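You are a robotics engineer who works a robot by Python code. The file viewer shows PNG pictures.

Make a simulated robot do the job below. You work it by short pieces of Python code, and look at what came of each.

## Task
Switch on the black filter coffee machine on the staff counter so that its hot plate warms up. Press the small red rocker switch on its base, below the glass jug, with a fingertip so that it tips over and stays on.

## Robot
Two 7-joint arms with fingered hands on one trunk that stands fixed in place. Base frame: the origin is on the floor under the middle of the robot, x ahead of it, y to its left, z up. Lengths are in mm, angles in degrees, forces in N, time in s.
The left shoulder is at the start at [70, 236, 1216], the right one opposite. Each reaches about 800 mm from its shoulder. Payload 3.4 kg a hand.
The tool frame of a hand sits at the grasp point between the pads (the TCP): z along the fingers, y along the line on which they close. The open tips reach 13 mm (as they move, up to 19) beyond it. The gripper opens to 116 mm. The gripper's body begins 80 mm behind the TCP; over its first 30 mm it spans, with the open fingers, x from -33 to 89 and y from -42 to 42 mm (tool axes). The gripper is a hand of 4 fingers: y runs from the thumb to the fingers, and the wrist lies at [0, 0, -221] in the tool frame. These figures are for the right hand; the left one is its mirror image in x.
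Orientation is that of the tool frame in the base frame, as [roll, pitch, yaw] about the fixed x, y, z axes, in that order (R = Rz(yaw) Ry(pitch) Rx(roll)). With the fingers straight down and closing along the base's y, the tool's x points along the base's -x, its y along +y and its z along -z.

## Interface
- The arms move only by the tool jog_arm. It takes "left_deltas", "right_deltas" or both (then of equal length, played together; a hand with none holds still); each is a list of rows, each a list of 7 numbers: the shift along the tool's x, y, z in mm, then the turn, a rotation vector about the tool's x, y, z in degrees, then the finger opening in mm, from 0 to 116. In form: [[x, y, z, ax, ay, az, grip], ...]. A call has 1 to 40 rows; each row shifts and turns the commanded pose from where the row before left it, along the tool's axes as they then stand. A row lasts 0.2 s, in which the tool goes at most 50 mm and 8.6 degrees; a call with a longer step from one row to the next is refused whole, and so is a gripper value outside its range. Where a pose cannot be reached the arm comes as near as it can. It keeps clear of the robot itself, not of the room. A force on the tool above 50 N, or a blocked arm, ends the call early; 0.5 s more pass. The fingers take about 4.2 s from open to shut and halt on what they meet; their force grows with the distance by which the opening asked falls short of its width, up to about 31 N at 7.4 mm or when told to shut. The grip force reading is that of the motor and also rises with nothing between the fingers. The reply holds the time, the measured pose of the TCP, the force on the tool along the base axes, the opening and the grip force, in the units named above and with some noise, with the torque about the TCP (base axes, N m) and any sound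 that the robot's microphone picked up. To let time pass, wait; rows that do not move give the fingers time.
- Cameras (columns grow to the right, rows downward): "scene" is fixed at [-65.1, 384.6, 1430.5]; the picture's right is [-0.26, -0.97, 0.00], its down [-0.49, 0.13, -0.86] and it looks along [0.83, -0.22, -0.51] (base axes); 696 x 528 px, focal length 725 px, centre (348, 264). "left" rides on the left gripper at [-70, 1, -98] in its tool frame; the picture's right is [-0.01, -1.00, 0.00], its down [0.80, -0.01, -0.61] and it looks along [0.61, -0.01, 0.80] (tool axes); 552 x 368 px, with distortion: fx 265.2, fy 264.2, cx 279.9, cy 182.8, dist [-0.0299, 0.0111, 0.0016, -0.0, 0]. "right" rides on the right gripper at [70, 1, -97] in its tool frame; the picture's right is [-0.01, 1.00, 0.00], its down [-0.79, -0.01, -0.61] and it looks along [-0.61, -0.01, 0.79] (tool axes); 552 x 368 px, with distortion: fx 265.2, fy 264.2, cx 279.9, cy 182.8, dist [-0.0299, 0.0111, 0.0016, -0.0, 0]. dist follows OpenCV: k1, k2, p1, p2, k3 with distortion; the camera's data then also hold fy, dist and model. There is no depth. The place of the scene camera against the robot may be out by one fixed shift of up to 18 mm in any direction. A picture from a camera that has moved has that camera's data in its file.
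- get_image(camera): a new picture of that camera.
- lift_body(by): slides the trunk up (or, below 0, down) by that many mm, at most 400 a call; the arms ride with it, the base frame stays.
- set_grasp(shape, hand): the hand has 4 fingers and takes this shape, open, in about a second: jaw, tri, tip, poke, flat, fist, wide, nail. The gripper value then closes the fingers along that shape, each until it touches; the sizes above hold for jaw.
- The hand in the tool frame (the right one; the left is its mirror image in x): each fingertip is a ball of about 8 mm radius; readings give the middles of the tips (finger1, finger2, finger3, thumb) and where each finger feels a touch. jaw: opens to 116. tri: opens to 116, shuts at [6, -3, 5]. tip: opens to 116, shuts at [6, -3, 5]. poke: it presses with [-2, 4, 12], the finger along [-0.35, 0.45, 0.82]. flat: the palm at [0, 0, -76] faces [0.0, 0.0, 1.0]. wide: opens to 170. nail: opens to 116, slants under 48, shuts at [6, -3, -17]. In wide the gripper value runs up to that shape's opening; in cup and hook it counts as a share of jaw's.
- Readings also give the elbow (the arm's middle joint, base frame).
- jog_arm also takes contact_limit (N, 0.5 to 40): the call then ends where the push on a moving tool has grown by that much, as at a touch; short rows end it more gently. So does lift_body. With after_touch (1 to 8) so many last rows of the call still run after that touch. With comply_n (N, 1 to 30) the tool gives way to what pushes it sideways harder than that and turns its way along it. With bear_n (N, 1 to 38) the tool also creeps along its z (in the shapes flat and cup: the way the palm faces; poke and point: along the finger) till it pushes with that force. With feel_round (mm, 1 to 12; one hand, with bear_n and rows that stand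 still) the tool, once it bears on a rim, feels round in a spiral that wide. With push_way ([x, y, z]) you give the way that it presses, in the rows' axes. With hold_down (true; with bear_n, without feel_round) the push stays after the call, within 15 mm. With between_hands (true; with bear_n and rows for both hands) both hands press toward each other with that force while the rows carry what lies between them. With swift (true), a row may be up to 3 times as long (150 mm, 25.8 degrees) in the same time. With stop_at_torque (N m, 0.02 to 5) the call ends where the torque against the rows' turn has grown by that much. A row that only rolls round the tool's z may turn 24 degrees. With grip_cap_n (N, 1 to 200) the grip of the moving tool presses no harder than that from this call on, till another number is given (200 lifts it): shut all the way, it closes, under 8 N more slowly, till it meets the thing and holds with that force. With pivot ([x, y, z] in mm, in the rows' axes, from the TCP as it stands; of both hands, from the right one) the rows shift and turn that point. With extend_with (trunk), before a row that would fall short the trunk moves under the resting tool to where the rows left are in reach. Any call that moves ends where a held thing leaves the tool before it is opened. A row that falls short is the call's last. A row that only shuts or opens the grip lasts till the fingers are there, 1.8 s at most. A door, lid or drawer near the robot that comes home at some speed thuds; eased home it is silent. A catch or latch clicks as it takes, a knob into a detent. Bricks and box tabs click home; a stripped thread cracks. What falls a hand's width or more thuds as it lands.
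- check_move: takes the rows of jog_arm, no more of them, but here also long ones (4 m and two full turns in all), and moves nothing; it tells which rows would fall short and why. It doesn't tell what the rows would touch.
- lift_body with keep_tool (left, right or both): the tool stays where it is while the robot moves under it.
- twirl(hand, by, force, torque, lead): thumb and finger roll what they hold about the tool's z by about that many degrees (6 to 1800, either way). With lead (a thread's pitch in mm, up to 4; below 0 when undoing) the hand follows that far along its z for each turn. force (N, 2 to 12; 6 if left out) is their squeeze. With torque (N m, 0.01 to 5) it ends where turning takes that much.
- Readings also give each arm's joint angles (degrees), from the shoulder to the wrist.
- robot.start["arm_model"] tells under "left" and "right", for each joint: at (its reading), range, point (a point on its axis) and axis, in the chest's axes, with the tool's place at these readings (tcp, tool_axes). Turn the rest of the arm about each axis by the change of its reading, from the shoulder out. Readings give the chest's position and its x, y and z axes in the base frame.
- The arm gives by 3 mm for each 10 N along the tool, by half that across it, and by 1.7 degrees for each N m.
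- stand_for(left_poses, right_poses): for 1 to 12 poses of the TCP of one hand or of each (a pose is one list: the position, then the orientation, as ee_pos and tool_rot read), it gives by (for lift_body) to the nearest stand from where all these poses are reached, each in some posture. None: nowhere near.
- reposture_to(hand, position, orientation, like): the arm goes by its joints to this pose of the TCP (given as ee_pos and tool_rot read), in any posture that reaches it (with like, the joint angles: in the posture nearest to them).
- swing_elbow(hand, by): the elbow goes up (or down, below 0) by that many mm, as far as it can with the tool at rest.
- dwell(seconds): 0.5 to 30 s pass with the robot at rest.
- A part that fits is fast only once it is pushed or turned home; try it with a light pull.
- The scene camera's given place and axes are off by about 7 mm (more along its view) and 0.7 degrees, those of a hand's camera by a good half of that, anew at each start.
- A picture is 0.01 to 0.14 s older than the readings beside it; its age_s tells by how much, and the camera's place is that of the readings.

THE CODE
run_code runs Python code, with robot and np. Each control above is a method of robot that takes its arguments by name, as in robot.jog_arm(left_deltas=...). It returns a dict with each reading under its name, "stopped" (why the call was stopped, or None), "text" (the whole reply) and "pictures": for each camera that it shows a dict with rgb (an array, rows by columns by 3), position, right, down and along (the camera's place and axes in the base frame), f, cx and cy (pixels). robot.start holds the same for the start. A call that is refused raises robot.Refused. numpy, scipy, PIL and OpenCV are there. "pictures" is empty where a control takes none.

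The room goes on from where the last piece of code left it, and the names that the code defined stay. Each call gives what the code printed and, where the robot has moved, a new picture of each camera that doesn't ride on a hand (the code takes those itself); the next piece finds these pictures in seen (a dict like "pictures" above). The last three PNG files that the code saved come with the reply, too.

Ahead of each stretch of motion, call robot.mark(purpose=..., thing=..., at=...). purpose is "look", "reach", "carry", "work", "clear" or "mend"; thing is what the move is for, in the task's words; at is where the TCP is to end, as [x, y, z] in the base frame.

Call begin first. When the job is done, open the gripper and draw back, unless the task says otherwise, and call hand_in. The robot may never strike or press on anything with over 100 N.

Request:
begin()

```text
The code runs in /workdir/runs/start0.
time_s: 0.0
left_ee_pos: [384.5, 422.1, 1067.9]
left_tool_rot: [-179.9, 0.0, -179.8]
left_wrist_force: [0.1, 0.6, -0.1]
left_torque: [0.0, -0.03, 0.0]
left_opening: 115.6
left_grasp_force: 0.1
left_shape: jaw
left_fingertips: [[-19.4, 65.5, 5.7], [19.4, 66.6, 4.8], [19.1, -66.2, 4.7], [-18.6, -65.7, 5.5]]
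left_joint angles: [-0.5, 89.9, 13.8, 112.7, -84.9, 102.3, -66.7]
left_elbow: [96.9, 509.8, 1222.1]
right_ee_pos: [559.1, 15.7, 1159.1]
right_tool_rot: [-179.8, -0.2, -179.8]
right_wrist_force: [-0.5, 0.7, 0.3]
right_torque: [-0.02, -0.01, -0.01]
right_opening: 116.0
right_grasp_force: 0.1
right_shape: jaw
right_fingertips: [[18.5, 65.9, 4.4], [-18.8, 66.4, 4.3], [-19.5, -65.4, 5.9], [18.2, -66.0, 5.2]]
right_joint angles: [114.5, -9.7, -107.6, 32.2, -59.1, 99.3, 130.7]
right_elbow: [317.0, -162.3, 1317.3]
trunk travel left (down, up): [-723.0, 217.0]
chest position: [3.8, 2.3, 1216.1]
chest axes: [[1.0, 0.0004, -0.0026], [-0.0004, 1.0, -0.0018], [0.0026, 0.0018, 1.0]]
at 0 s; pictures: scene
```

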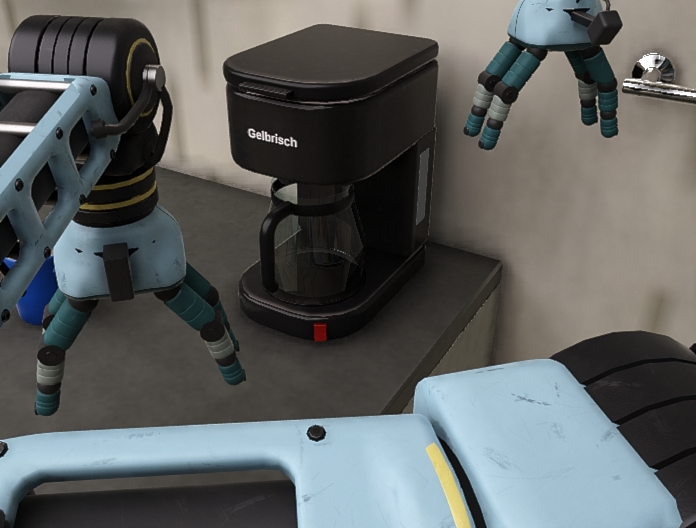

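```python
from PIL import Image
import json
print(robot.start.keys())
P={}
for c in ['scene','left','right']:
    r=robot.get_image(camera=c)
    p=r['pictures'][c]; P[c]=p
    print(c,{k:v for k,v in p.items() if k!='rgb'})
    Image.fromarray(p['rgb']).resize((p['rgb'].shape[1]*2,p['rgb'].shape[0]*2),Image.LANCZOS).save(c+'0.png')
print(robot.start['arm_model'])
```

```text
dict_keys(['stopped', 'text', 'time_s', 'left_ee_pos', 'left_tool_rot', 'left_wrist_force', 'left_torque', 'left_opening', 'left_grasp_force', 'left_shape', 'left_fingertips', 'left_joint angles', 'left_elbow', 'right_ee_pos', 'right_tool_rot', 'right_wrist_force', 'right_torque', 'right_opening', 'right_grasp_force', 'right_shape', 'right_fingertips', 'right_joint angles', 'right_elbow', 'trunk travel left (down, up)', 'chest position', 'chest axes', 'pictures', 'arm_model'])
scene {'position': array([ -65.1,  384.6, 1430.5]), 'right': array([-0.2559, -0.9667,  0.    ]), 'down': array([-0.4892,  0.1295, -0.8625]), 'along': array([ 0.8338, -0.2207, -0.5061]), 'f': 725.3, 'cx': 348.0, 'cy': 264.0, 'age_s': 0.039}
left {'position': array([ 453.3,  422.2, 1163.6]), 'right': array([ 1.080e-02, -9.999e-01,  1.000e-04]), 'down': array([-0.7945, -0.0085,  0.6071]), 'along': array([-0.6071, -0.0066, -0.7947]), 'f': 265.2, 'cx': 279.9, 'cy': 182.8, 'fy': 264.2, 'dist': array([-0.0299,  0.0111,  0.0016, -0.    ,  0.    ]), 'model': 'radial', 'age_s': 0.046}
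right {'position': array([ 489.2,   14.6, 1256.2]), 'right': array([ 0.0083,  1.    , -0.0025]), 'down': array([ 0.7956, -0.0051,  0.6058]), 'along': array([ 0.6057, -0.007 , -0.7956]), 'f': 265.2, 'cx': 279.9, 'cy': 182.8, 'fy': 264.2, 'dist': array([-0.0299,  0.0111,  0.0016, -0.    ,  0.    ]), 'model': 'radial', 'age_s': 0.051}
{'left': {'at': [-0.46, 89.93, 13.83, 112.69, -84.91, 102.3, -66.69], 'range': [[-66.0, 170.0], [-23.0, 147.0], [-147.0, 147.0], [2.0, 144.0], [-164.0, 164.0], [-115.0, 115.0], [-172.0, 172.0]], 'point': [[66.8, 167.0, 0.6], [66.8, 233.9, 0.7], [66.8, 315.9, 0.7], [94.7, 507.4, 7.6], [192.6, 496.3, 31.1], [377.7, 416.7, 75.6], [377.9, 416.9, 20.6]], 'axis': [[0.0, -1.0, -0.0018], [1.0, 0.0, -0.0054], [0.0, -1.0, -0.0007], [0.2338, 0.0006, -0.9723], [-0.897, 0.3859, -0.2155], [0.3943, 0.919, 0.0042], [-0.0039, -0.0029, 1.0]], 'slides': [False, False, False, False, False, False, False], 'tcp': [378.6, 417.3, -145.8], 'tool_axes': [[-1.0, -0.0015, -0.0039], [-0.0015, 1.0, 0.0029], [0.0039, 0.0029, -1.0]]}, 'right': {'at': [114.46, -9.75, -107.58, 32.2, -59.13, 99.29, 130.71], 'range': [[-66.0, 170.0], [-23.0, 147.0], [-147.0, 147.0], [2.0, 144.0], [-164.0, 164.0], [-115.0, 115.0], [-172.0, 172.0]], 'point': [[66.8, -171.4, 0.0], [66.8, -238.3, -0.2], [140.3, -224.5, 33.5], [311.3, -165.3, 102.4], [398.0, -123.0, 133.1], [552.2, 9.9, 167.4], [552.4, 10.0, 112.4]], 'axis': [[0.0, -1.0, -0.0018], [0.4165, 0.0017, -0.9091], [0.896, 0.1686, 0.4108], [-0.4435, 0.2962, 0.8459], [0.747, 0.6436, 0.1663], [-0.6526, 0.7577, -0.0008], [0.0043, 0.0026, -1.0]], 'slides': [False, False, False, False, False, False, False], 'tcp': [553.2, 10.4, -54.0], 'tool_axes': [[-1.0, -0.0006, -0.0043], [-0.0006, 1.0, 0.0026], [0.0043, 0.0026, -1.0]]}}
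at 0 s; pictures: scene0.png, left0.png, right0.png
```

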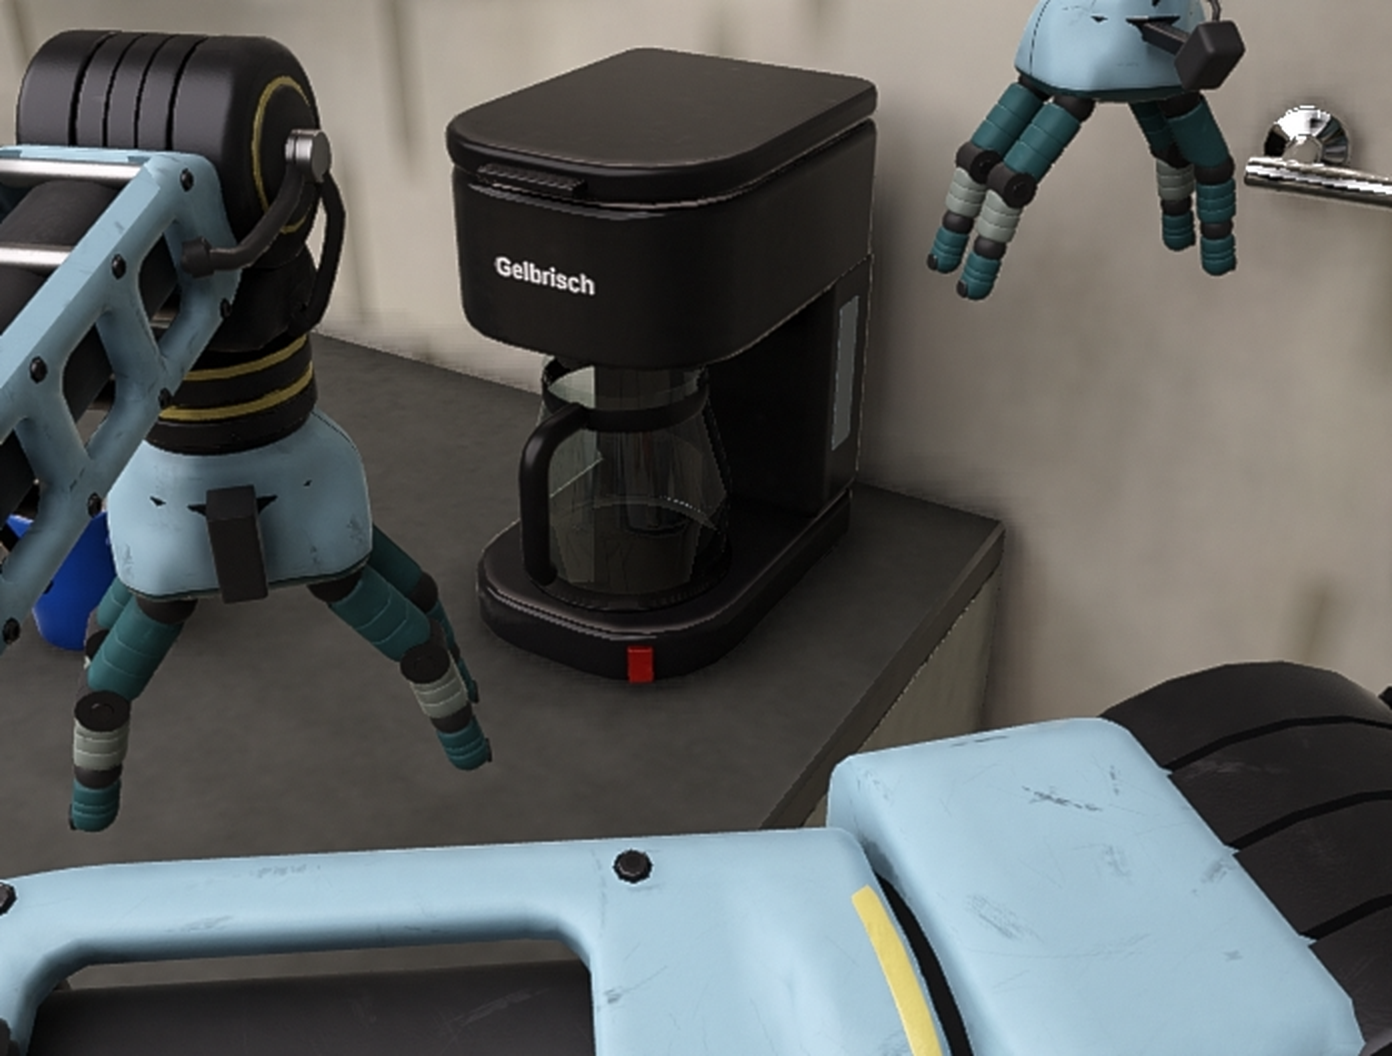

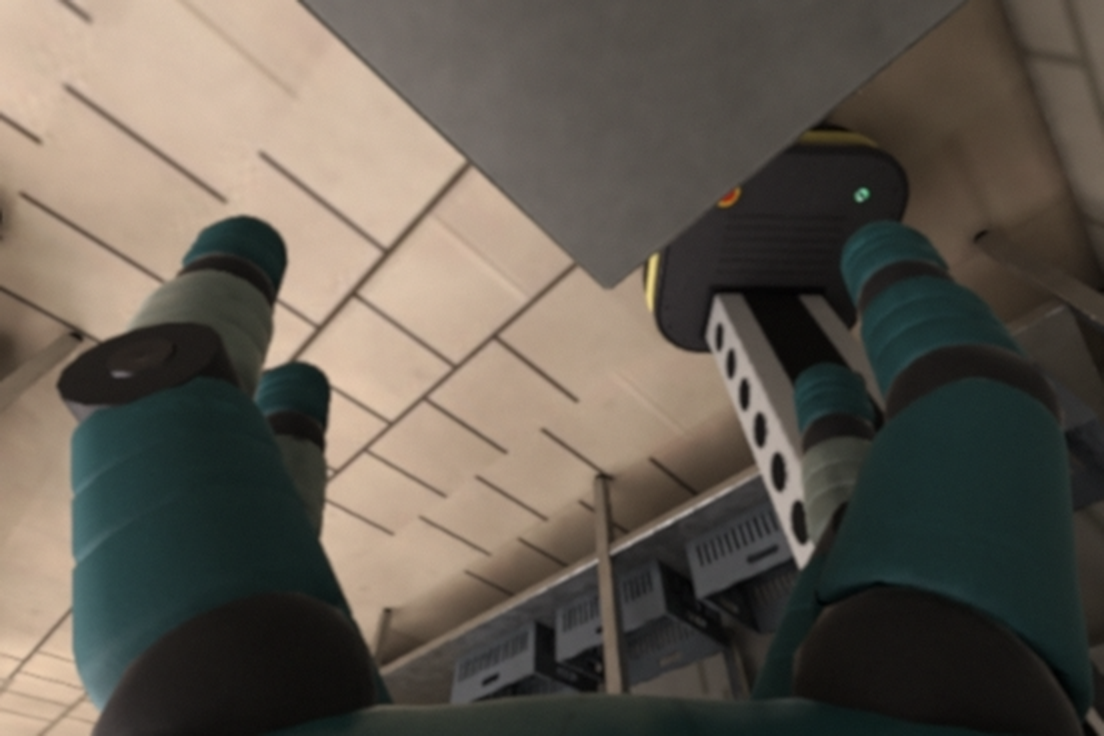

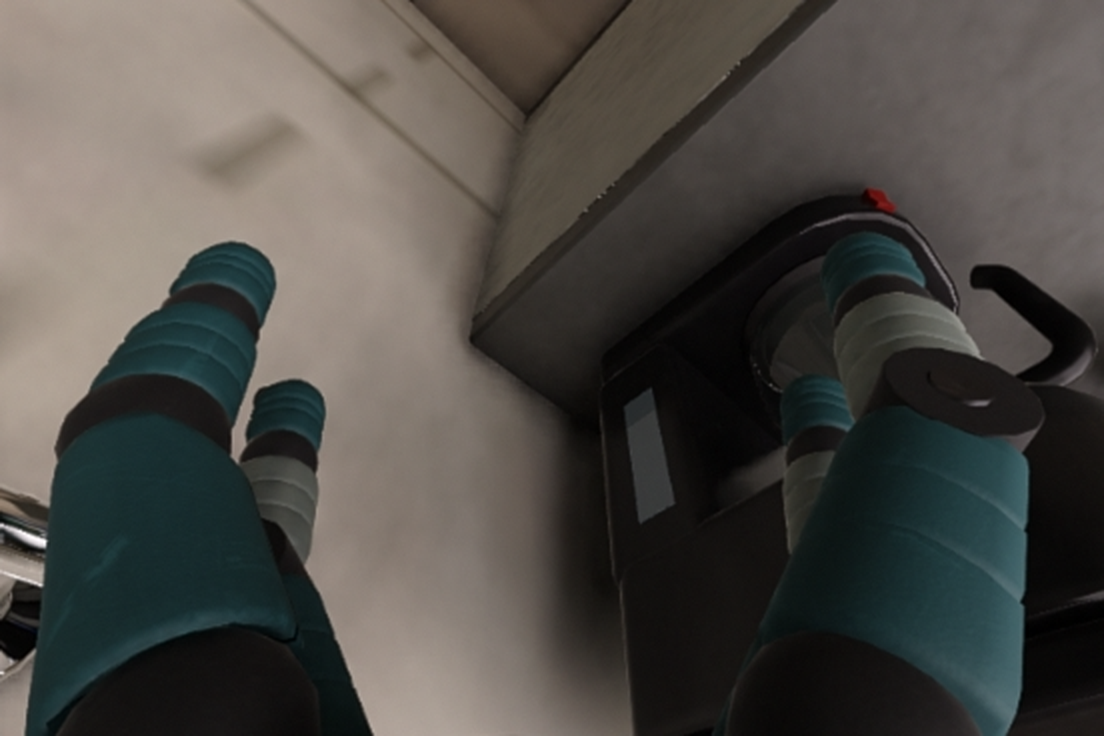

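```python
import cv2
def ray(p,u,v):
    if 'dist' in p:
        K=np.array([[p['f'],0,p['cx']],[0,p['fy'],p['cy']],[0,0,1]])
        x,y=cv2.undistortPoints(np.array([[[u,v]]],float),K,np.array(p['dist']))[0,0]
    else:
        x=(u-p['cx'])/p['f'];y=(v-p['cy'])/p['f']
    d=p['right']*x+p['down']*y+p['along']
    return np.array(p['position']),d/np.linalg.norm(d)
def proj(p,X):
    d=np.array(X,float)-p['position']
    c=np.array([d@p['right'],d@p['down'],d@p['along']])
    if 'dist' in p:
        K=np.array([[p['f'],0,p['cx']],[0,p['fy'],p['cy']],[0,0,1]])
        return cv2.projectPoints(c[None],np.zeros(3),np.zeros(3),K,np.array(p['dist']))[0][0,0]
    return np.array([p['cx']+p['f']*c[0]/c[2],p['cy']+p['f']*c[1]/c[2]])
def tri(rays):
    A=np.zeros((3,3));b=np.zeros(3)
    for o,d in rays:
        M=np.eye(3)-np.outer(d,d);A+=M;b+=M@o
    X=np.linalg.solve(A,b)
    return X,[np.linalg.norm(np.cross(X-o,d)) for o,d in rays]
def onz(r,z):
    o,d=r; return o+d*(z-o[2])/d[2]
def crop(p,u0,v0,u1,v1,s,name,g=1.0):
    a=p['rgb'][v0:v1,u0:u1].astype(float)/255
    a=(a**g*255).astype(np.uint8)
    Image.fromarray(a).resize(((u1-u0)*s,(v1-v0)*s),Image.BICUBIC).save(name)
def red(p):
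    a=p['rgb'].astype(int)
    m=(a[...,0]>60)&(a[...,0]>2*a[...,1])&(a[...,0]>2*a[...,2])
    return m
for c in ['scene','right']:
    v,u=np.nonzero(red(P[c]));print(c,len(u),u.mean(),v.mean(),u.min(),u.max(),v.min(),v.max())
print(tri([ray(P['scene'],320,332),ray(P['right'],439,100)]))
print('corner',tri([ray(P['scene'],501,261),ray(P['right'],235.5,170)]))
crop(P['scene'],290,305,350,355,16,'a.png',0.6)
crop(P['right'],410,75,470,125,16,'b.png',0.6)
crop(P['scene'],220,170,450,360,5,'c.png',0.5)
```

```text
scene 204 319.59313725490193 331.828431372549 314 326 323 340
right 82 440.280487804878 99.67073170731707 434 447 94 105
(array([619.23858493, 230.41239749, 917.24504202]), [np.float64(10.029545692731482), np.float64(10.029545692731295)])
corner (array([725.30399227, -52.11672985, 918.71818719]), [np.float64(6.281954557668769), np.float64(6.281954557668722)])
at 0 s; pictures: a.png, b.png, c.png
```

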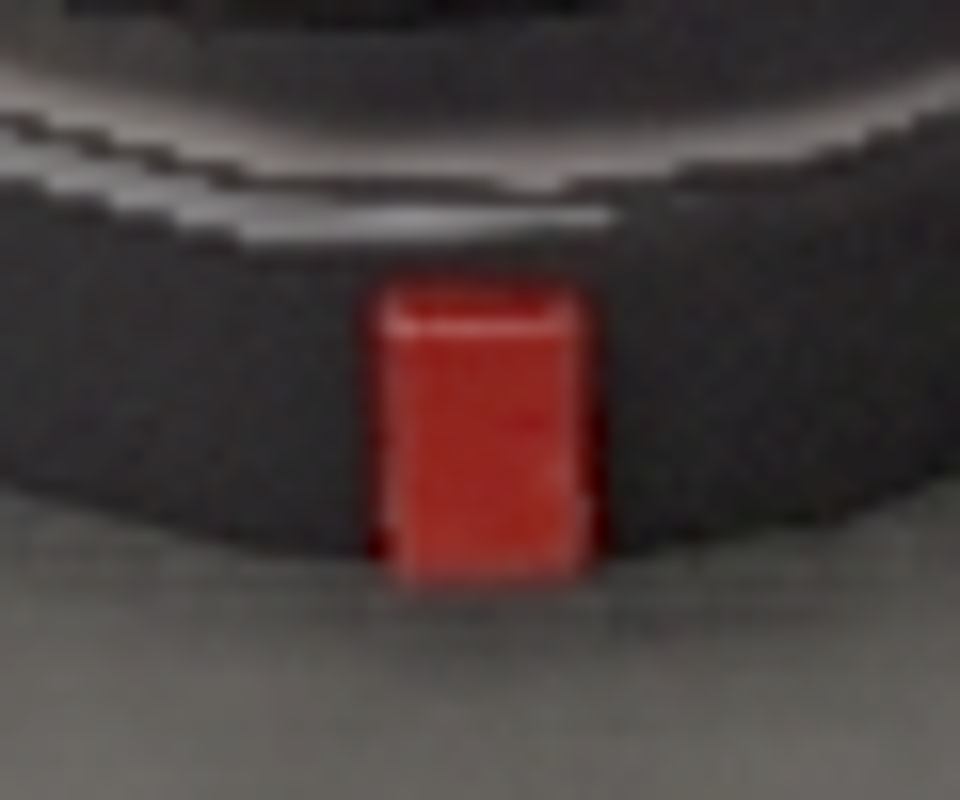

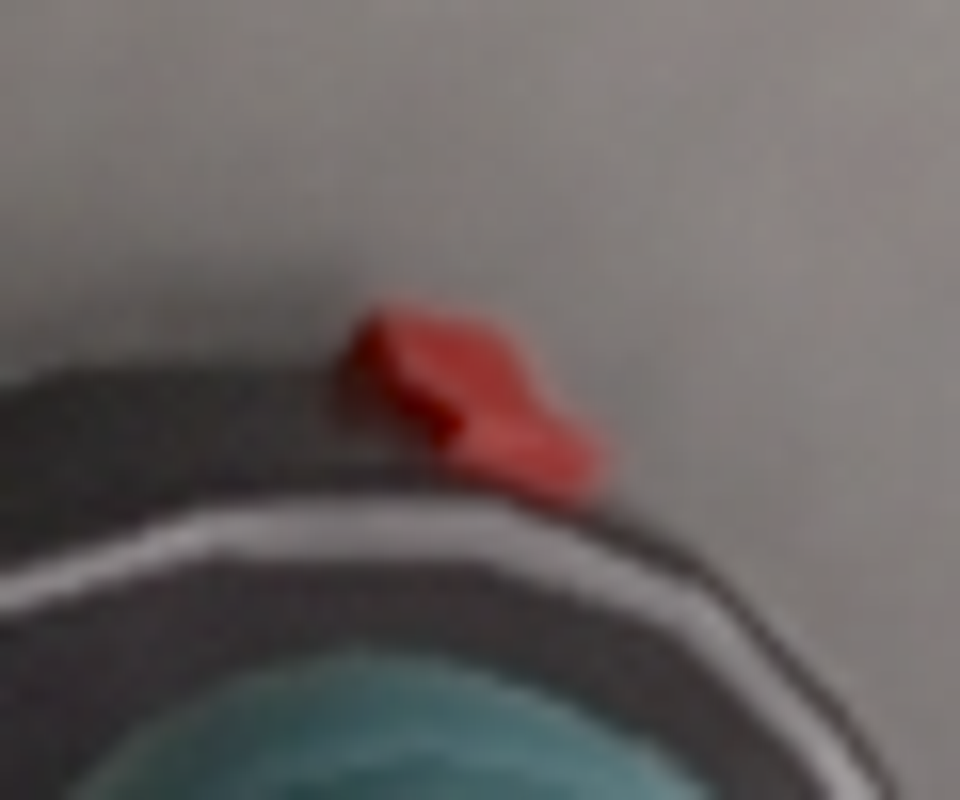

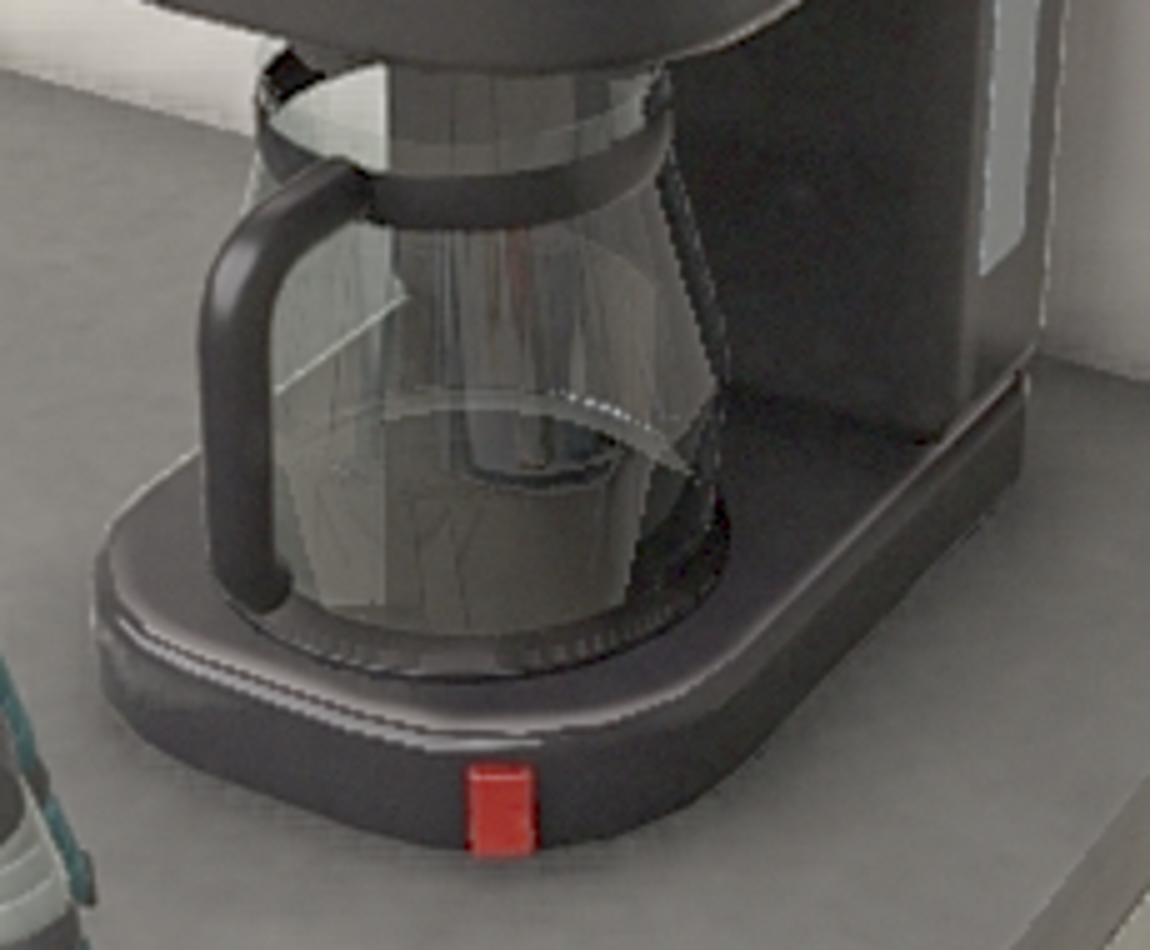

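```python
from scipy.spatial.transform import Rotation as Rot
def Rm(rpy): return Rot.from_euler('xyz',rpy,degrees=True).as_matrix()
S=robot.start
tips={}
for h in ['left','right']:
    R=Rm(S[h+'_tool_rot']);t=np.array(S[h+'_ee_pos'])
    tips[h]=[t+R@np.array(f) for f in S[h+'_fingertips']]
    for X in tips[h]: print(h,X.round(1),proj(P['scene'],X).round(1), proj(P[h],X).round(1))
def cropm(p,u0,v0,u1,v1,s,name,pts=[],g=1.0,rad=None):
    a=p['rgb'][v0:v1,u0:u1].astype(float)/255
    a=(a**g*255).astype(np.uint8)
    a=cv2.resize(a,None,fx=s,fy=s,interpolation=cv2.INTER_CUBIC)
    for X in pts:
        u,v=proj(p,X)
        c=(int((u-u0+.5)*s),int((v-v0+.5)*s))
        cv2.drawMarker(a,c,(255,255,0),cv2.MARKER_CROSS,10,1)
        if rad: cv2.circle(a,c,int(s*p['f']*rad/((np.array(X)-p['position'])@p['along'])),(255,255,0),1)
    Image.fromarray(a).save(name)
cropm(P['scene'],450,80,640,170,7,'a.png',tips['right'],rad=8)
cropm(P['scene'],20,300,270,430,5,'b.png',tips['left'],rad=8)
cropm(P['right'],0,0,552,368,2,'c.png',tips['right'],rad=8)
```

```text
left [ 403.7  487.7 1062.1] [ 60.8 397.1] [123.  129.1]
left [ 364.9  488.6 1063. ] [ 55.1 431. ] [146.7 199.9]
left [ 365.6  355.8 1063.3] [239.6 398.5] [409.1 201.3]
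left [ 403.3  356.5 1062.5] [232.7 369.2] [433.9 133.3]
right [ 540.4   81.5 1154.5] [488.8 164.7] [439.1 133.2]
right [ 577.7   82.1 1154.5] [473.  151.1] [414.6 199.4]
right [ 578.8  -49.7 1153.4] [587.3 140. ] [157.8 200.8]
right [ 541.1  -50.4 1154.2] [607.6 151.9] [130.6 136.3]
at 0 s; pictures: a.png, b.png, c.png
```

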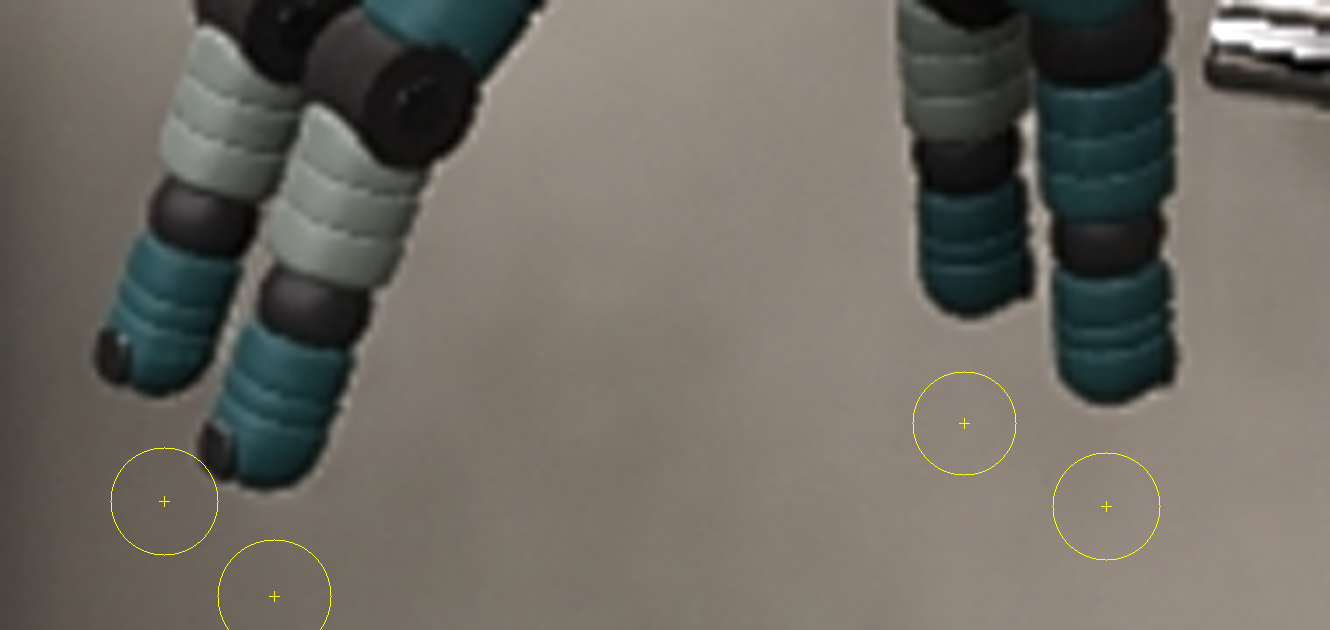

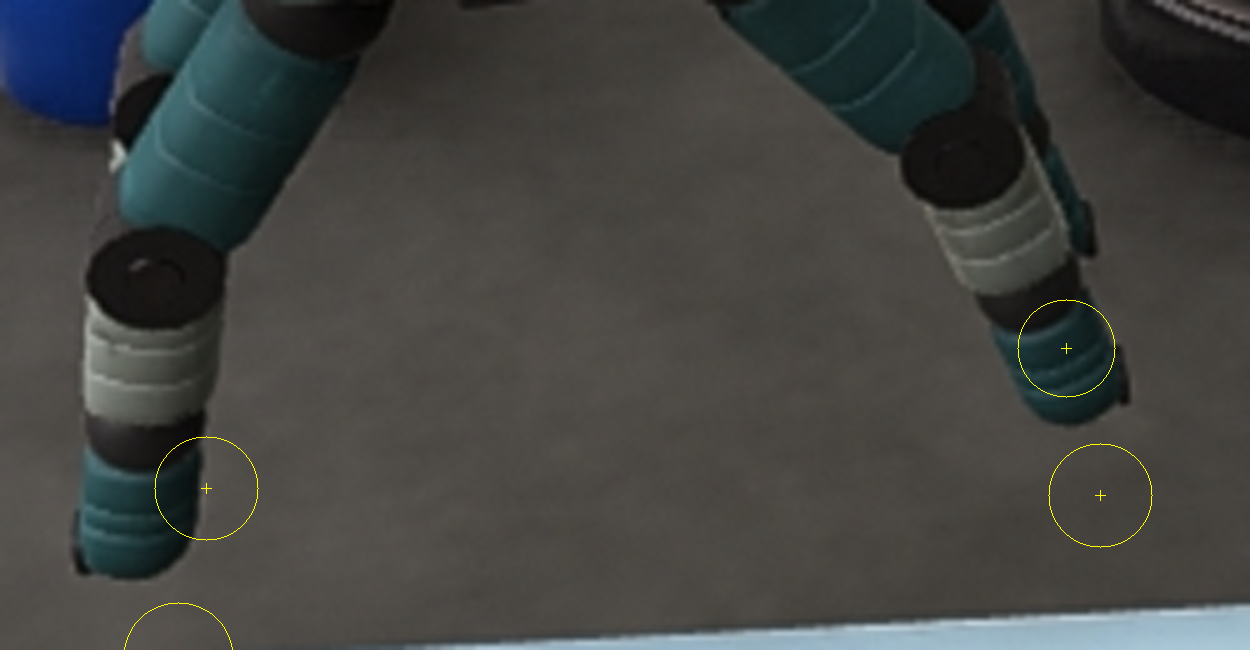

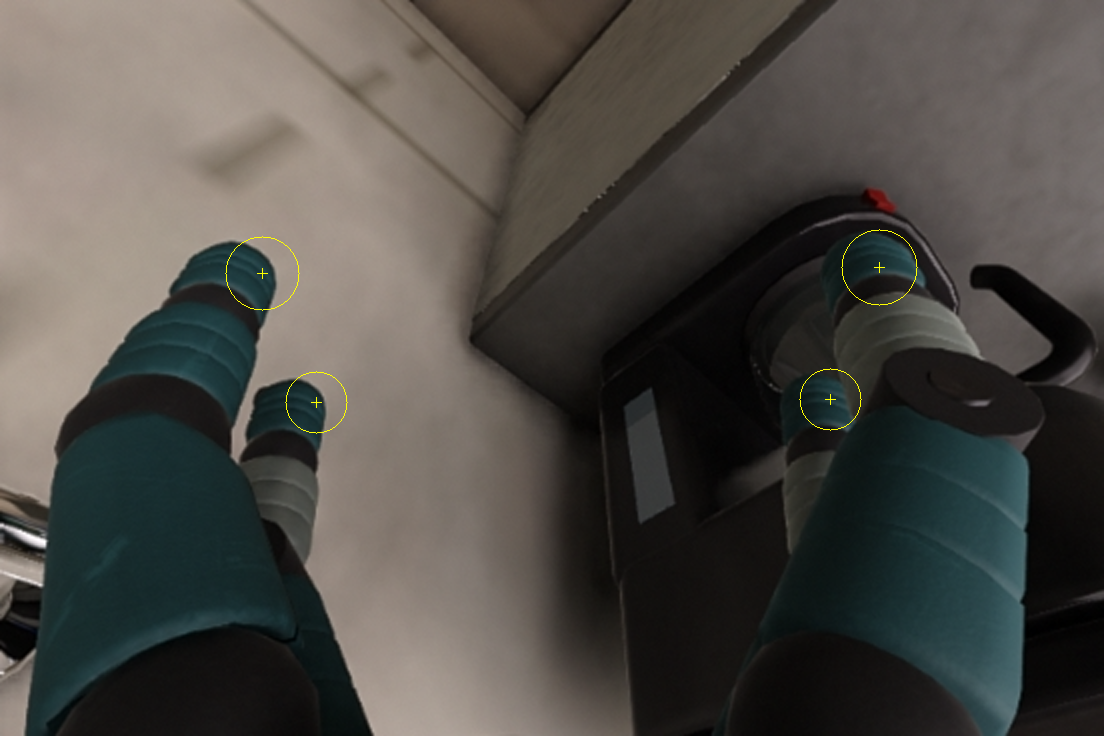

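```python
crop(P['scene'],380,120,520,300,6,'a.png',0.5)
crop(P['right'],220,110,400,310,5,'b.png',0.5)
cropm(P['left'],0,0,552,368,2,'c.png',tips['left'],rad=8)
```

```text
at 0 s; pictures: a.png, b.png, c.png
```

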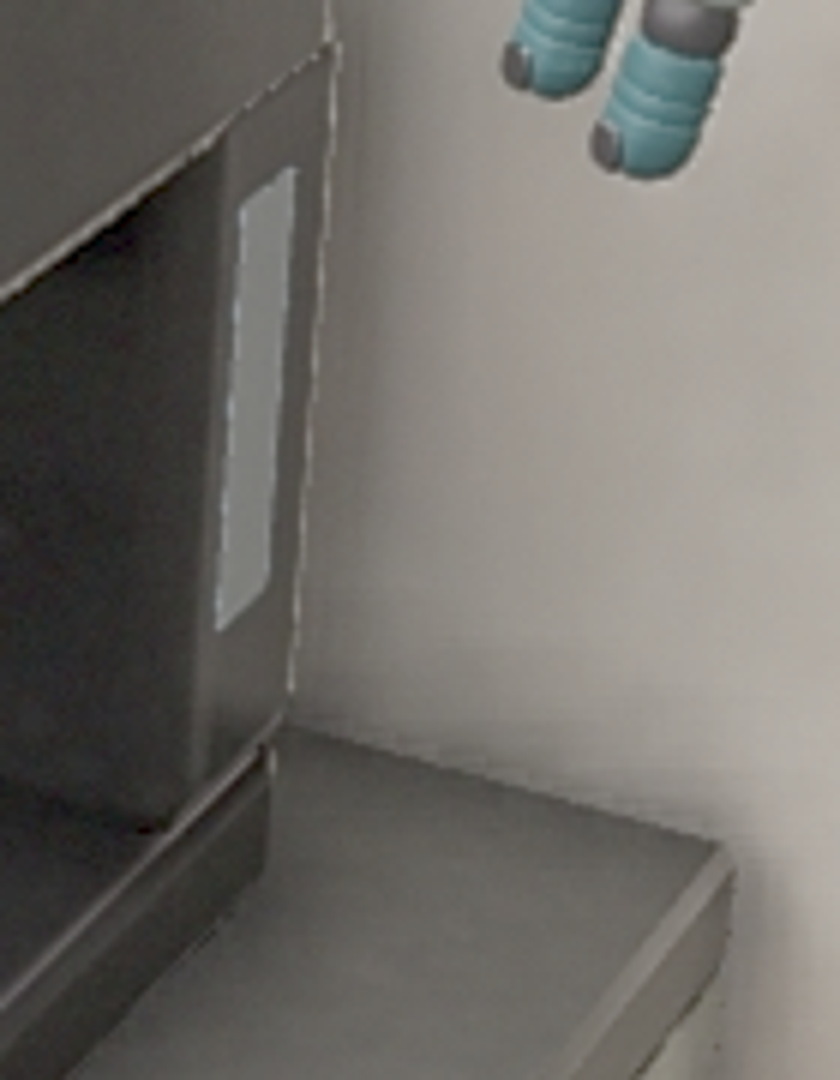

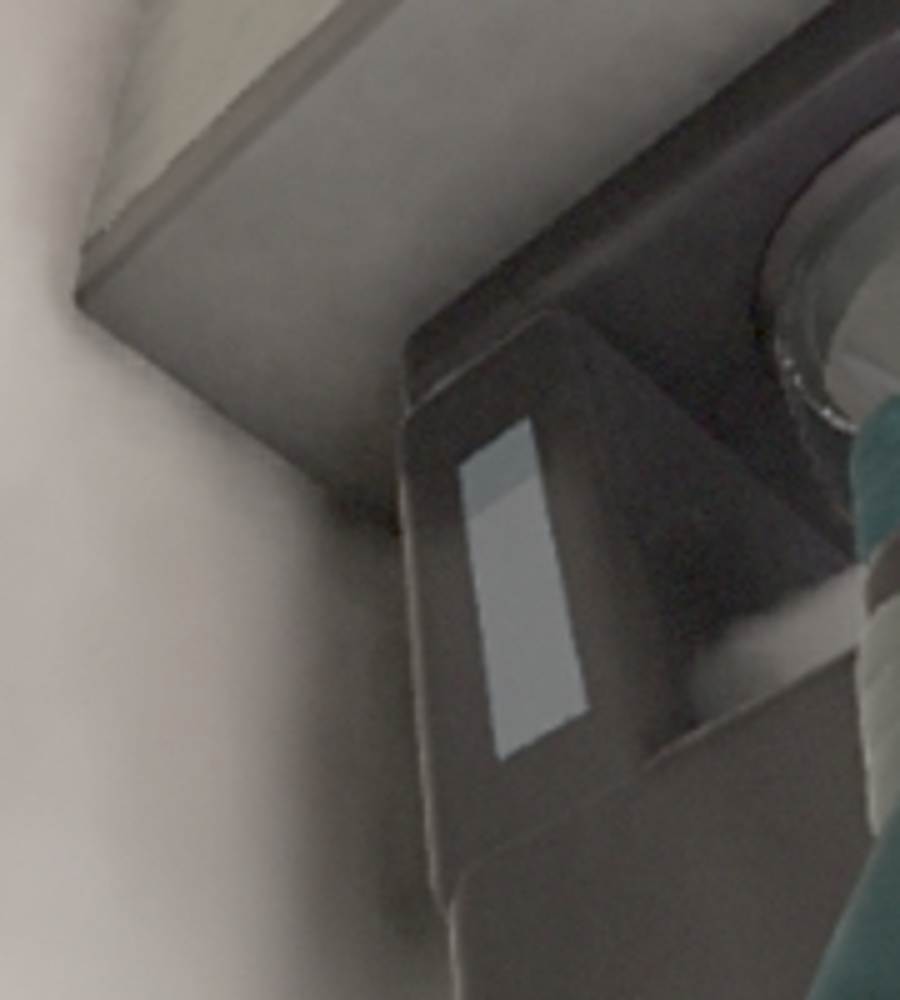

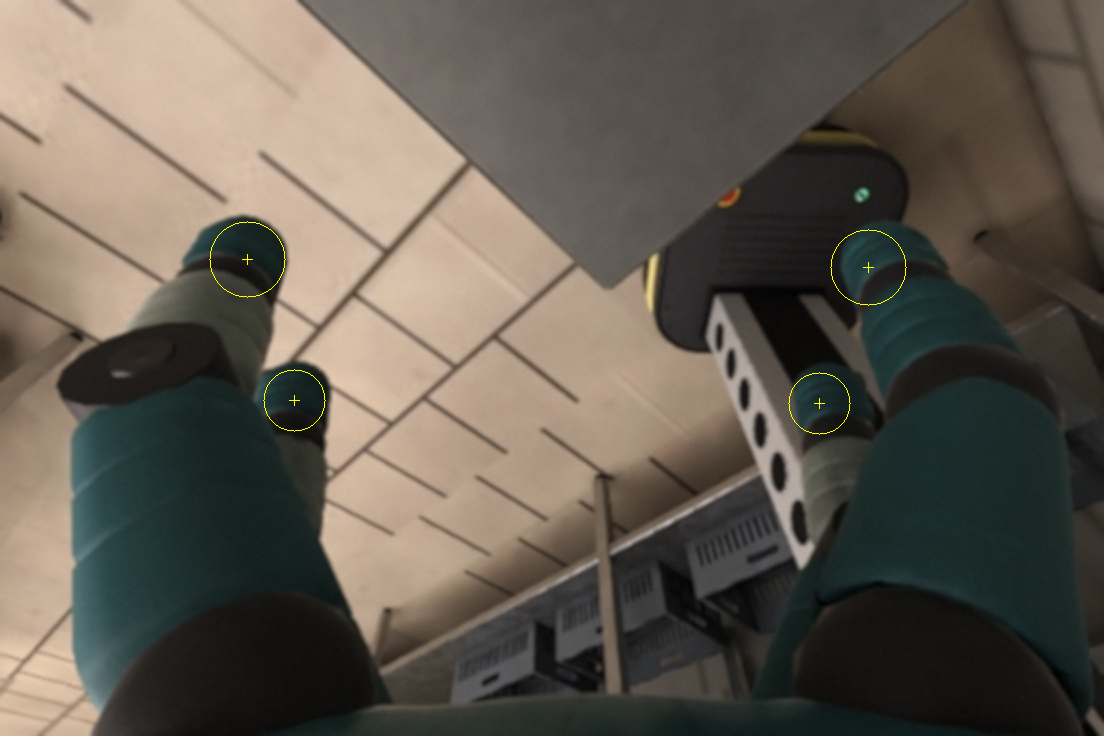

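```python
from scipy.optimize import least_squares
def adj(p,x):
    q=dict(p);R=Rot.from_rotvec(np.radians(x[3:6])).as_matrix()
    q['position']=np.array(p['position'])+x[:3]
    for k in['right','down','along']: q[k]=R@np.array(p[k])
    return q
def uv(x,y,s,u0,v0): return np.array([x/s+u0-.5,y/s+v0-.5])
ks=[(tips['right'][0],(488.1,141.8)),(tips['right'][1],(472.4,128.5)),(tips['right'][2],(588.4,117.4)),(tips['right'][3],(608.1,129.5)),(tips['left'][1],(46.5,404.5)),(tips['left'][2],(233.1,373.9))]
kr=[(tips['right'][0],(434,138)),(tips['right'][1],(407,204)),(tips['right'][2],(145,206)),(tips['right'][3],(115,142))]
com=[(uv(240,205,6,380,120),uv(588,708,5,220,110)),(uv(297,165,6,380,120),uv(500,760,5,220,110)),(uv(268,585,6,380,120),uv(459,466,5,220,110)),(uv(217,633,6,380,120),uv(529,417,5,220,110)),
(uv(725,845,6,380,120),uv(78,300,5,220,110)),(np.array([319.6,331.8]),np.array([439.5,99.7]))]
def res(x):
    s=adj(P['scene'],x[:6]);r=adj(P['right'],x[6:12]);o=[]
    for X,m in ks:o+=list((proj(s,X)-m)/1.2)
    for X,m in kr:o+=list((proj(r,X)-m)/2.5)
    for i,(a,b) in enumerate(com):
        X=x[12+3*i:15+3*i];o+=list((proj(s,X)-a)/.7)+list((proj(r,X)-b)/.7)
    o+=list(x[:3]/10)+list(x[3:6]/.5)+list(x[6:9]/3)+list(x[9:12]/.3)
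    return np.array(o)
x0=np.concatenate([np.zeros(12)]+[tri([ray(P['scene'],*a),ray(P['right'],*b)])[0] for a,b in com])
f=least_squares(res,x0);x=f.x
print(x[:12].round(2),f.cost);print(x[12:].reshape(-1,3).round(1))
print(np.sqrt(np.diag(np.linalg.inv(f.jac.T@f.jac)))[-3:])
xs=x[:6].copy();xr=x[6:12].copy()
sc=adj(P['scene'],xs);rc=adj(P['right'],xr)
SW=x[-3:].copy()
zc=x[12+12+2]
print('counter edges')
for m in [(501,261),(440,333),(385,410),(160,167),(260,193)]: print(onz(ray(sc,*m),zc).round(0))
for m in [(150,0),(305,144),(484,0)]: print('L',onz(ray(P['left'],*m),zc).round(0))
print('base outline')
for m in [(105,700),(170,755),(260,795),(370,835),(450,850),(560,848),(640,828),(700,795),(760,740),(1020,480)]: print(onz(ray(sc,*uv(*m,5,220,170)),zc).round(0))
print('handle bottom',tri([ray(sc,*uv(255,590,5,220,170)),ray(rc,492,138)]))
print('handle top',tri([ray(sc,*uv(240,270,5,220,170)),ray(rc,538,172)]))
print('mug',onz(ray(sc,35,322),zc))
for nm,a,b in [('bot right',(598,585),(372,312)),('bot left',(385,585),(497,322)),('top right',(585,328),(470,425)),('top left',(378,328),(608,440))]:
    print(nm,tri([ray(sc,*uv(*a,16,290,305)),ray(rc,*uv(*b,16,410,75))]))
```

```text
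[ -0.39  -3.36 -14.62   0.     0.79   0.13  -0.21   4.11  -3.86   0.2
  -0.08   0.08] 5.732146996508501
[[ 726.3   80.3 1066.8]
 [ 743.    62.1 1067.7]
 [ 742.7   62.3  967.9]
 [ 724.7   80.6  967.5]
 [ 742.2  -58.3  882.8]
 [ 616.4  235.5  900.2]]
[2.07772103 1.19191327 2.16388005]
counter edges
[740. -58. 883.]
[600.  88. 883.]
[486. 194. 883.]
[1201.  401.  883.]
[1048.  241.  883.]
L [441. 537. 883.]
L [298. 390. 883.]
L [445. 242. 883.]
base outline
[712. 318. 883.]
[683. 306. 883.]
[661. 287. 883.]
[638. 264. 883.]
[627. 246. 883.]
[621. 220. 883.]
[624. 199. 883.]
[634. 181. 883.]
[653. 160. 883.]
[756.  53. 883.]
handle bottom (array([646.06021051, 287.23730949, 953.41830942]), [np.float64(0.7676767963585086), np.float64(0.7676767963584865)])
handle top (array([ 645.45419812,  284.65672766, 1034.71593803]), [np.float64(2.6527042077336755), np.float64(2.652704207733607)])
mug [748.09226699 570.85584033 882.79811384]
bot right (array([611.32181856, 228.71683047, 889.69662069]), [np.float64(0.9718030544654666), np.float64(0.9718030544653298)])
bot left (array([614.21555955, 242.76615281, 888.40155308]), [np.float64(1.1625825271354386), np.float64(1.162582527135363)])
top right (array([614.0217091 , 228.35713028, 910.84363133]), [np.float64(0.3751817555921194), np.float64(0.3751817555921421)])
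top left (array([616.69976996, 242.31305949, 910.16056137]), [np.float64(1.148011045149321), np.float64(1.1480110451492909)])
at 0 s; pictures: none, as the robot has not moved
```

```python
def Rtool(az,pitch,roll=0):
    a,p=np.radians([az,pitch])
    z=np.array([np.cos(a)*np.cos(p),np.sin(a)*np.cos(p),-np.sin(p)])
    y=np.array([-np.sin(a),np.cos(a),0]);x=np.cross(y,z)
    return np.column_stack([x,y,z])@Rot.from_euler('z',roll,degrees=True).as_matrix()
def rows_from(poses,p0,R0,g):
    out=[];p=np.array(p0,float);R=R0
    for q,Q in poses:
        out.append([*(R.T@(q-p)),*Rot.from_matrix(R.T@Q).as_rotvec(degrees=True),g]);p=q;R=Q
    return [[float(v) for v in r] for r in out]
def path(p0,R0,p1,R1,n,ease=True):
    rv=Rot.from_matrix(R0.T@R1).as_rotvec();o=[]
    for i in range(1,n+1):
        t=i/n;s=t*t*(3-2*t) if ease else t
        o.append((np.array(p0)+(np.array(p1)-p0)*s,R0@Rot.from_rotvec(rv*s).as_matrix()))
    return o
robot.mark(purpose='reach',thing='red rocker switch of the coffee machine',at=[545,250,935])
r=robot.set_grasp(shape='poke',hand='left');print(r['text'])
p0=np.array(r['left_ee_pos']);R0=Rm(r['left_tool_rot'])
for az,pt in [(-20,30),(-30,25),(-12,35)]:
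    R1=Rtool(az,pt)
    print(az,pt,robot.check_move(left_deltas=rows_from(path(p0,R0,np.array([545,250,935.]),R1,14)+[(np.array([605,236,900.]),R1)],p0,R0,116))['text'])
pl=robot.get_image(camera='left')['pictures']['left']
cropm(pl,0,0,552,368,2,'a.png',[p0+R0@np.array(f) for f in r['left_fingertips']],rad=8)
```

```text
time_s: 1.6
left_ee_pos: [384.7, 421.6, 1068.3]
left_tool_rot: [-179.8, 0.0, -179.8]
left_wrist_force: [0.7, -0.4, 0.2]
left_torque: [0.01, -0.02, -0.02]
left_opening: 0.0
left_grasp_force: 0.2
left_shape: poke
left_fingertips: [[-18.7, 12.9, -16.5], [19.2, 11.6, -18.2], [18.8, -12.6, -18.8], [-2.6, 2.0, 5.1]]
left_joint angles: [-0.5, 90.3, 13.7, 112.6, -84.5, 102.0, -66.7]
left_elbow: [97.4, 509.2, 1221.3]
right_ee_pos: [558.8, 16.0, 1158.7]
right_tool_rot: [-179.8, -0.2, -179.8]
right_wrist_force: [-0.9, 0.3, -0.5]
right_torque: [0.0, 0.0, 0.01]
right_opening: 116.0
right_grasp_force: 0.0
right_shape: jaw
right_fingertips: [[18.5, 65.9, 4.4], [-18.8, 66.4, 4.3], [-19.5, -65.4, 5.9], [18.2, -66.0, 5.2]]
right_joint angles: [114.4, -9.9, -107.6, 32.0, -59.1, 99.4, 130.7]
right_elbow: [313.9, -163.4, 1321.1]
trunk travel left (down, up): [-723.0, 217.0]
chest position: [3.8, 2.3, 1216.1]
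chest axes: [[1.0, 0.0, -0.0026], [0.0, 1.0, -0.0018], [0.0026, 0.0018, 1.0]]
-20 30 every row is in reach
left fingertips at the last pose, as now bent (base frame): [[603.0, 249.0, 923.0], [582.0, 255.0, 891.0], [574.0, 233.0, 891.0], [609.0, 235.0, 898.0]]
-30 25 every row is in reach
left fingertips at the last pose, as now bent (base frame): [[603.0, 249.0, 922.0], [586.0, 258.0, 889.0], [574.0, 237.0, 889.0], [608.0, 234.0, 899.0]]
-12 35 every row is in reach
left fingertips at the last pose, as now bent (base frame): [[603.0, 248.0, 923.0], [579.0, 252.0, 894.0], [574.0, 229.0, 894.0], [608.0, 236.0, 898.0]]
at 2 s; pictures: scene, a.png
```

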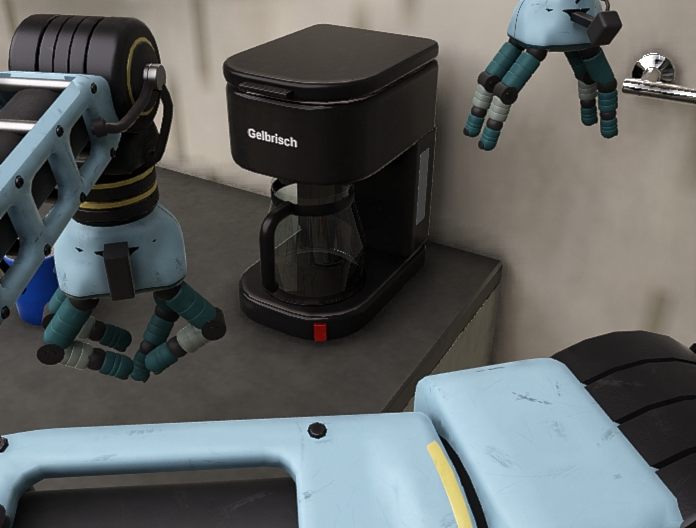

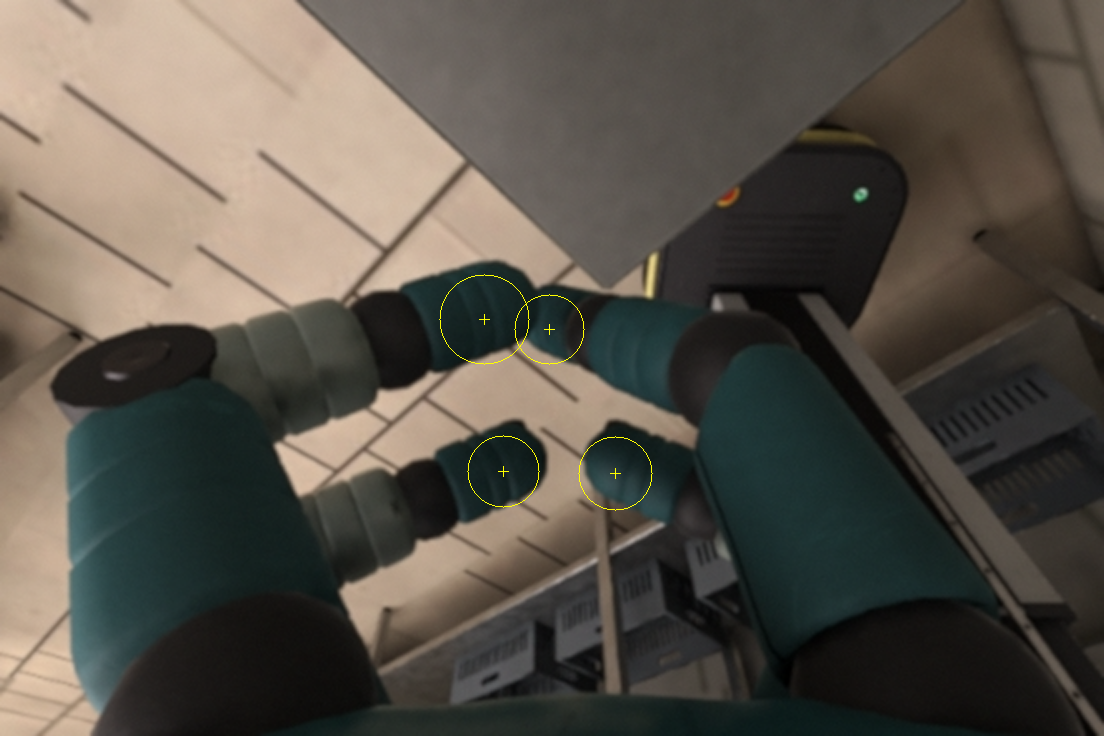

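```python
R1=Rtool(-15,43)
p1=np.array([560,255,920.])
rows=rows_from(path(p0,R0,p1,R1,14),p0,R0,116)
c=robot.check_move(left_deltas=rows);print(c['text'])
if 'every row is in reach' in c['text']:
    robot.mark(purpose='reach',thing='red rocker switch of the coffee machine',at=p1.tolist())
    r=robot.jog_arm(left_deltas=rows);print(r['text'])
    r1=r
    P1={c:robot.get_image(camera=c)['pictures'][c] for c in ['left','right','scene']}
    def tipsof(r,h='left'): return [np.array(r[h+'_ee_pos'])+Rm(r[h+'_tool_rot'])@np.array(f) for f in r[h+'_fingertips']]
    print(np.round(tipsof(r),1))
    cropm(P1['left'],0,0,552,368,2,'a.png',[SW])
    cropm(adj(P1['right'],xr),350,0,552,180,5,'b.png',tipsof(r),rad=8,g=.7)
    u,v=proj(P1['left'],SW).astype(int)
    crop(P1['left'],max(u-50,0),max(v-45,0),u+50,v+45,10,'c.png',.7)
```

```text
every row is in reach
left fingertips at the last pose, as now bent (base frame): [[562.0, 266.0, 943.0], [535.0, 273.0, 918.0], [528.0, 249.0, 918.0], [563.0, 255.0, 917.0]]
time_s: 5.8
left_ee_pos: [557.2, 254.6, 920.1]
left_tool_rot: [-180.0, 46.9, 164.8]
left_wrist_force: [-0.5, 0.3, 1.0]
left_torque: [-0.02, -0.04, -0.01]
left_opening: 0.0
left_grasp_force: 0.0
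left_shape: poke
left_fingertips: [[-18.9, 13.4, -20.7], [19.1, 13.0, -21.6], [19.0, -13.5, -20.4], [-0.9, 0.9, 6.0]]
left_joint angles: [-66.2, 121.1, 33.8, 114.1, -159.6, 27.3, -0.6]
left_elbow: [221.1, 458.3, 1256.1]
right_ee_pos: [558.9, 16.0, 1158.7]
right_tool_rot: [-179.8, -0.2, -179.8]
right_wrist_force: [0.2, -0.1, -0.3]
right_torque: [0.01, -0.02, 0.01]
right_opening: 116.0
right_grasp_force: 0.0
right_shape: jaw
right_fingertips: [[18.5, 65.9, 4.4], [-18.8, 66.4, 4.3], [-19.5, -65.4, 5.9], [18.2, -66.0, 5.2]]
right_joint angles: [114.5, -9.9, -107.6, 32.2, -59.1, 99.3, 130.8]
right_elbow: [313.9, -163.4, 1321.1]
left joints allow a turn about the tool's z of: [180.0, -170.0]
trunk travel left (down, up): [-723.0, 217.0]
chest position: [2.8, 1.8, 1216.3]
chest axes: [[1.0, 0.0, -0.003], [0.0, 1.0, -0.0014], [0.003, 0.0014, 1.0]]
[[558.6 268.1 948. ]
 [532.8 274.7 920.9]
 [526.8 248.9 920.2]
 [562.3 254.2 916.7]]
at 6 s; pictures: scene, a.png, b.png, c.png
```

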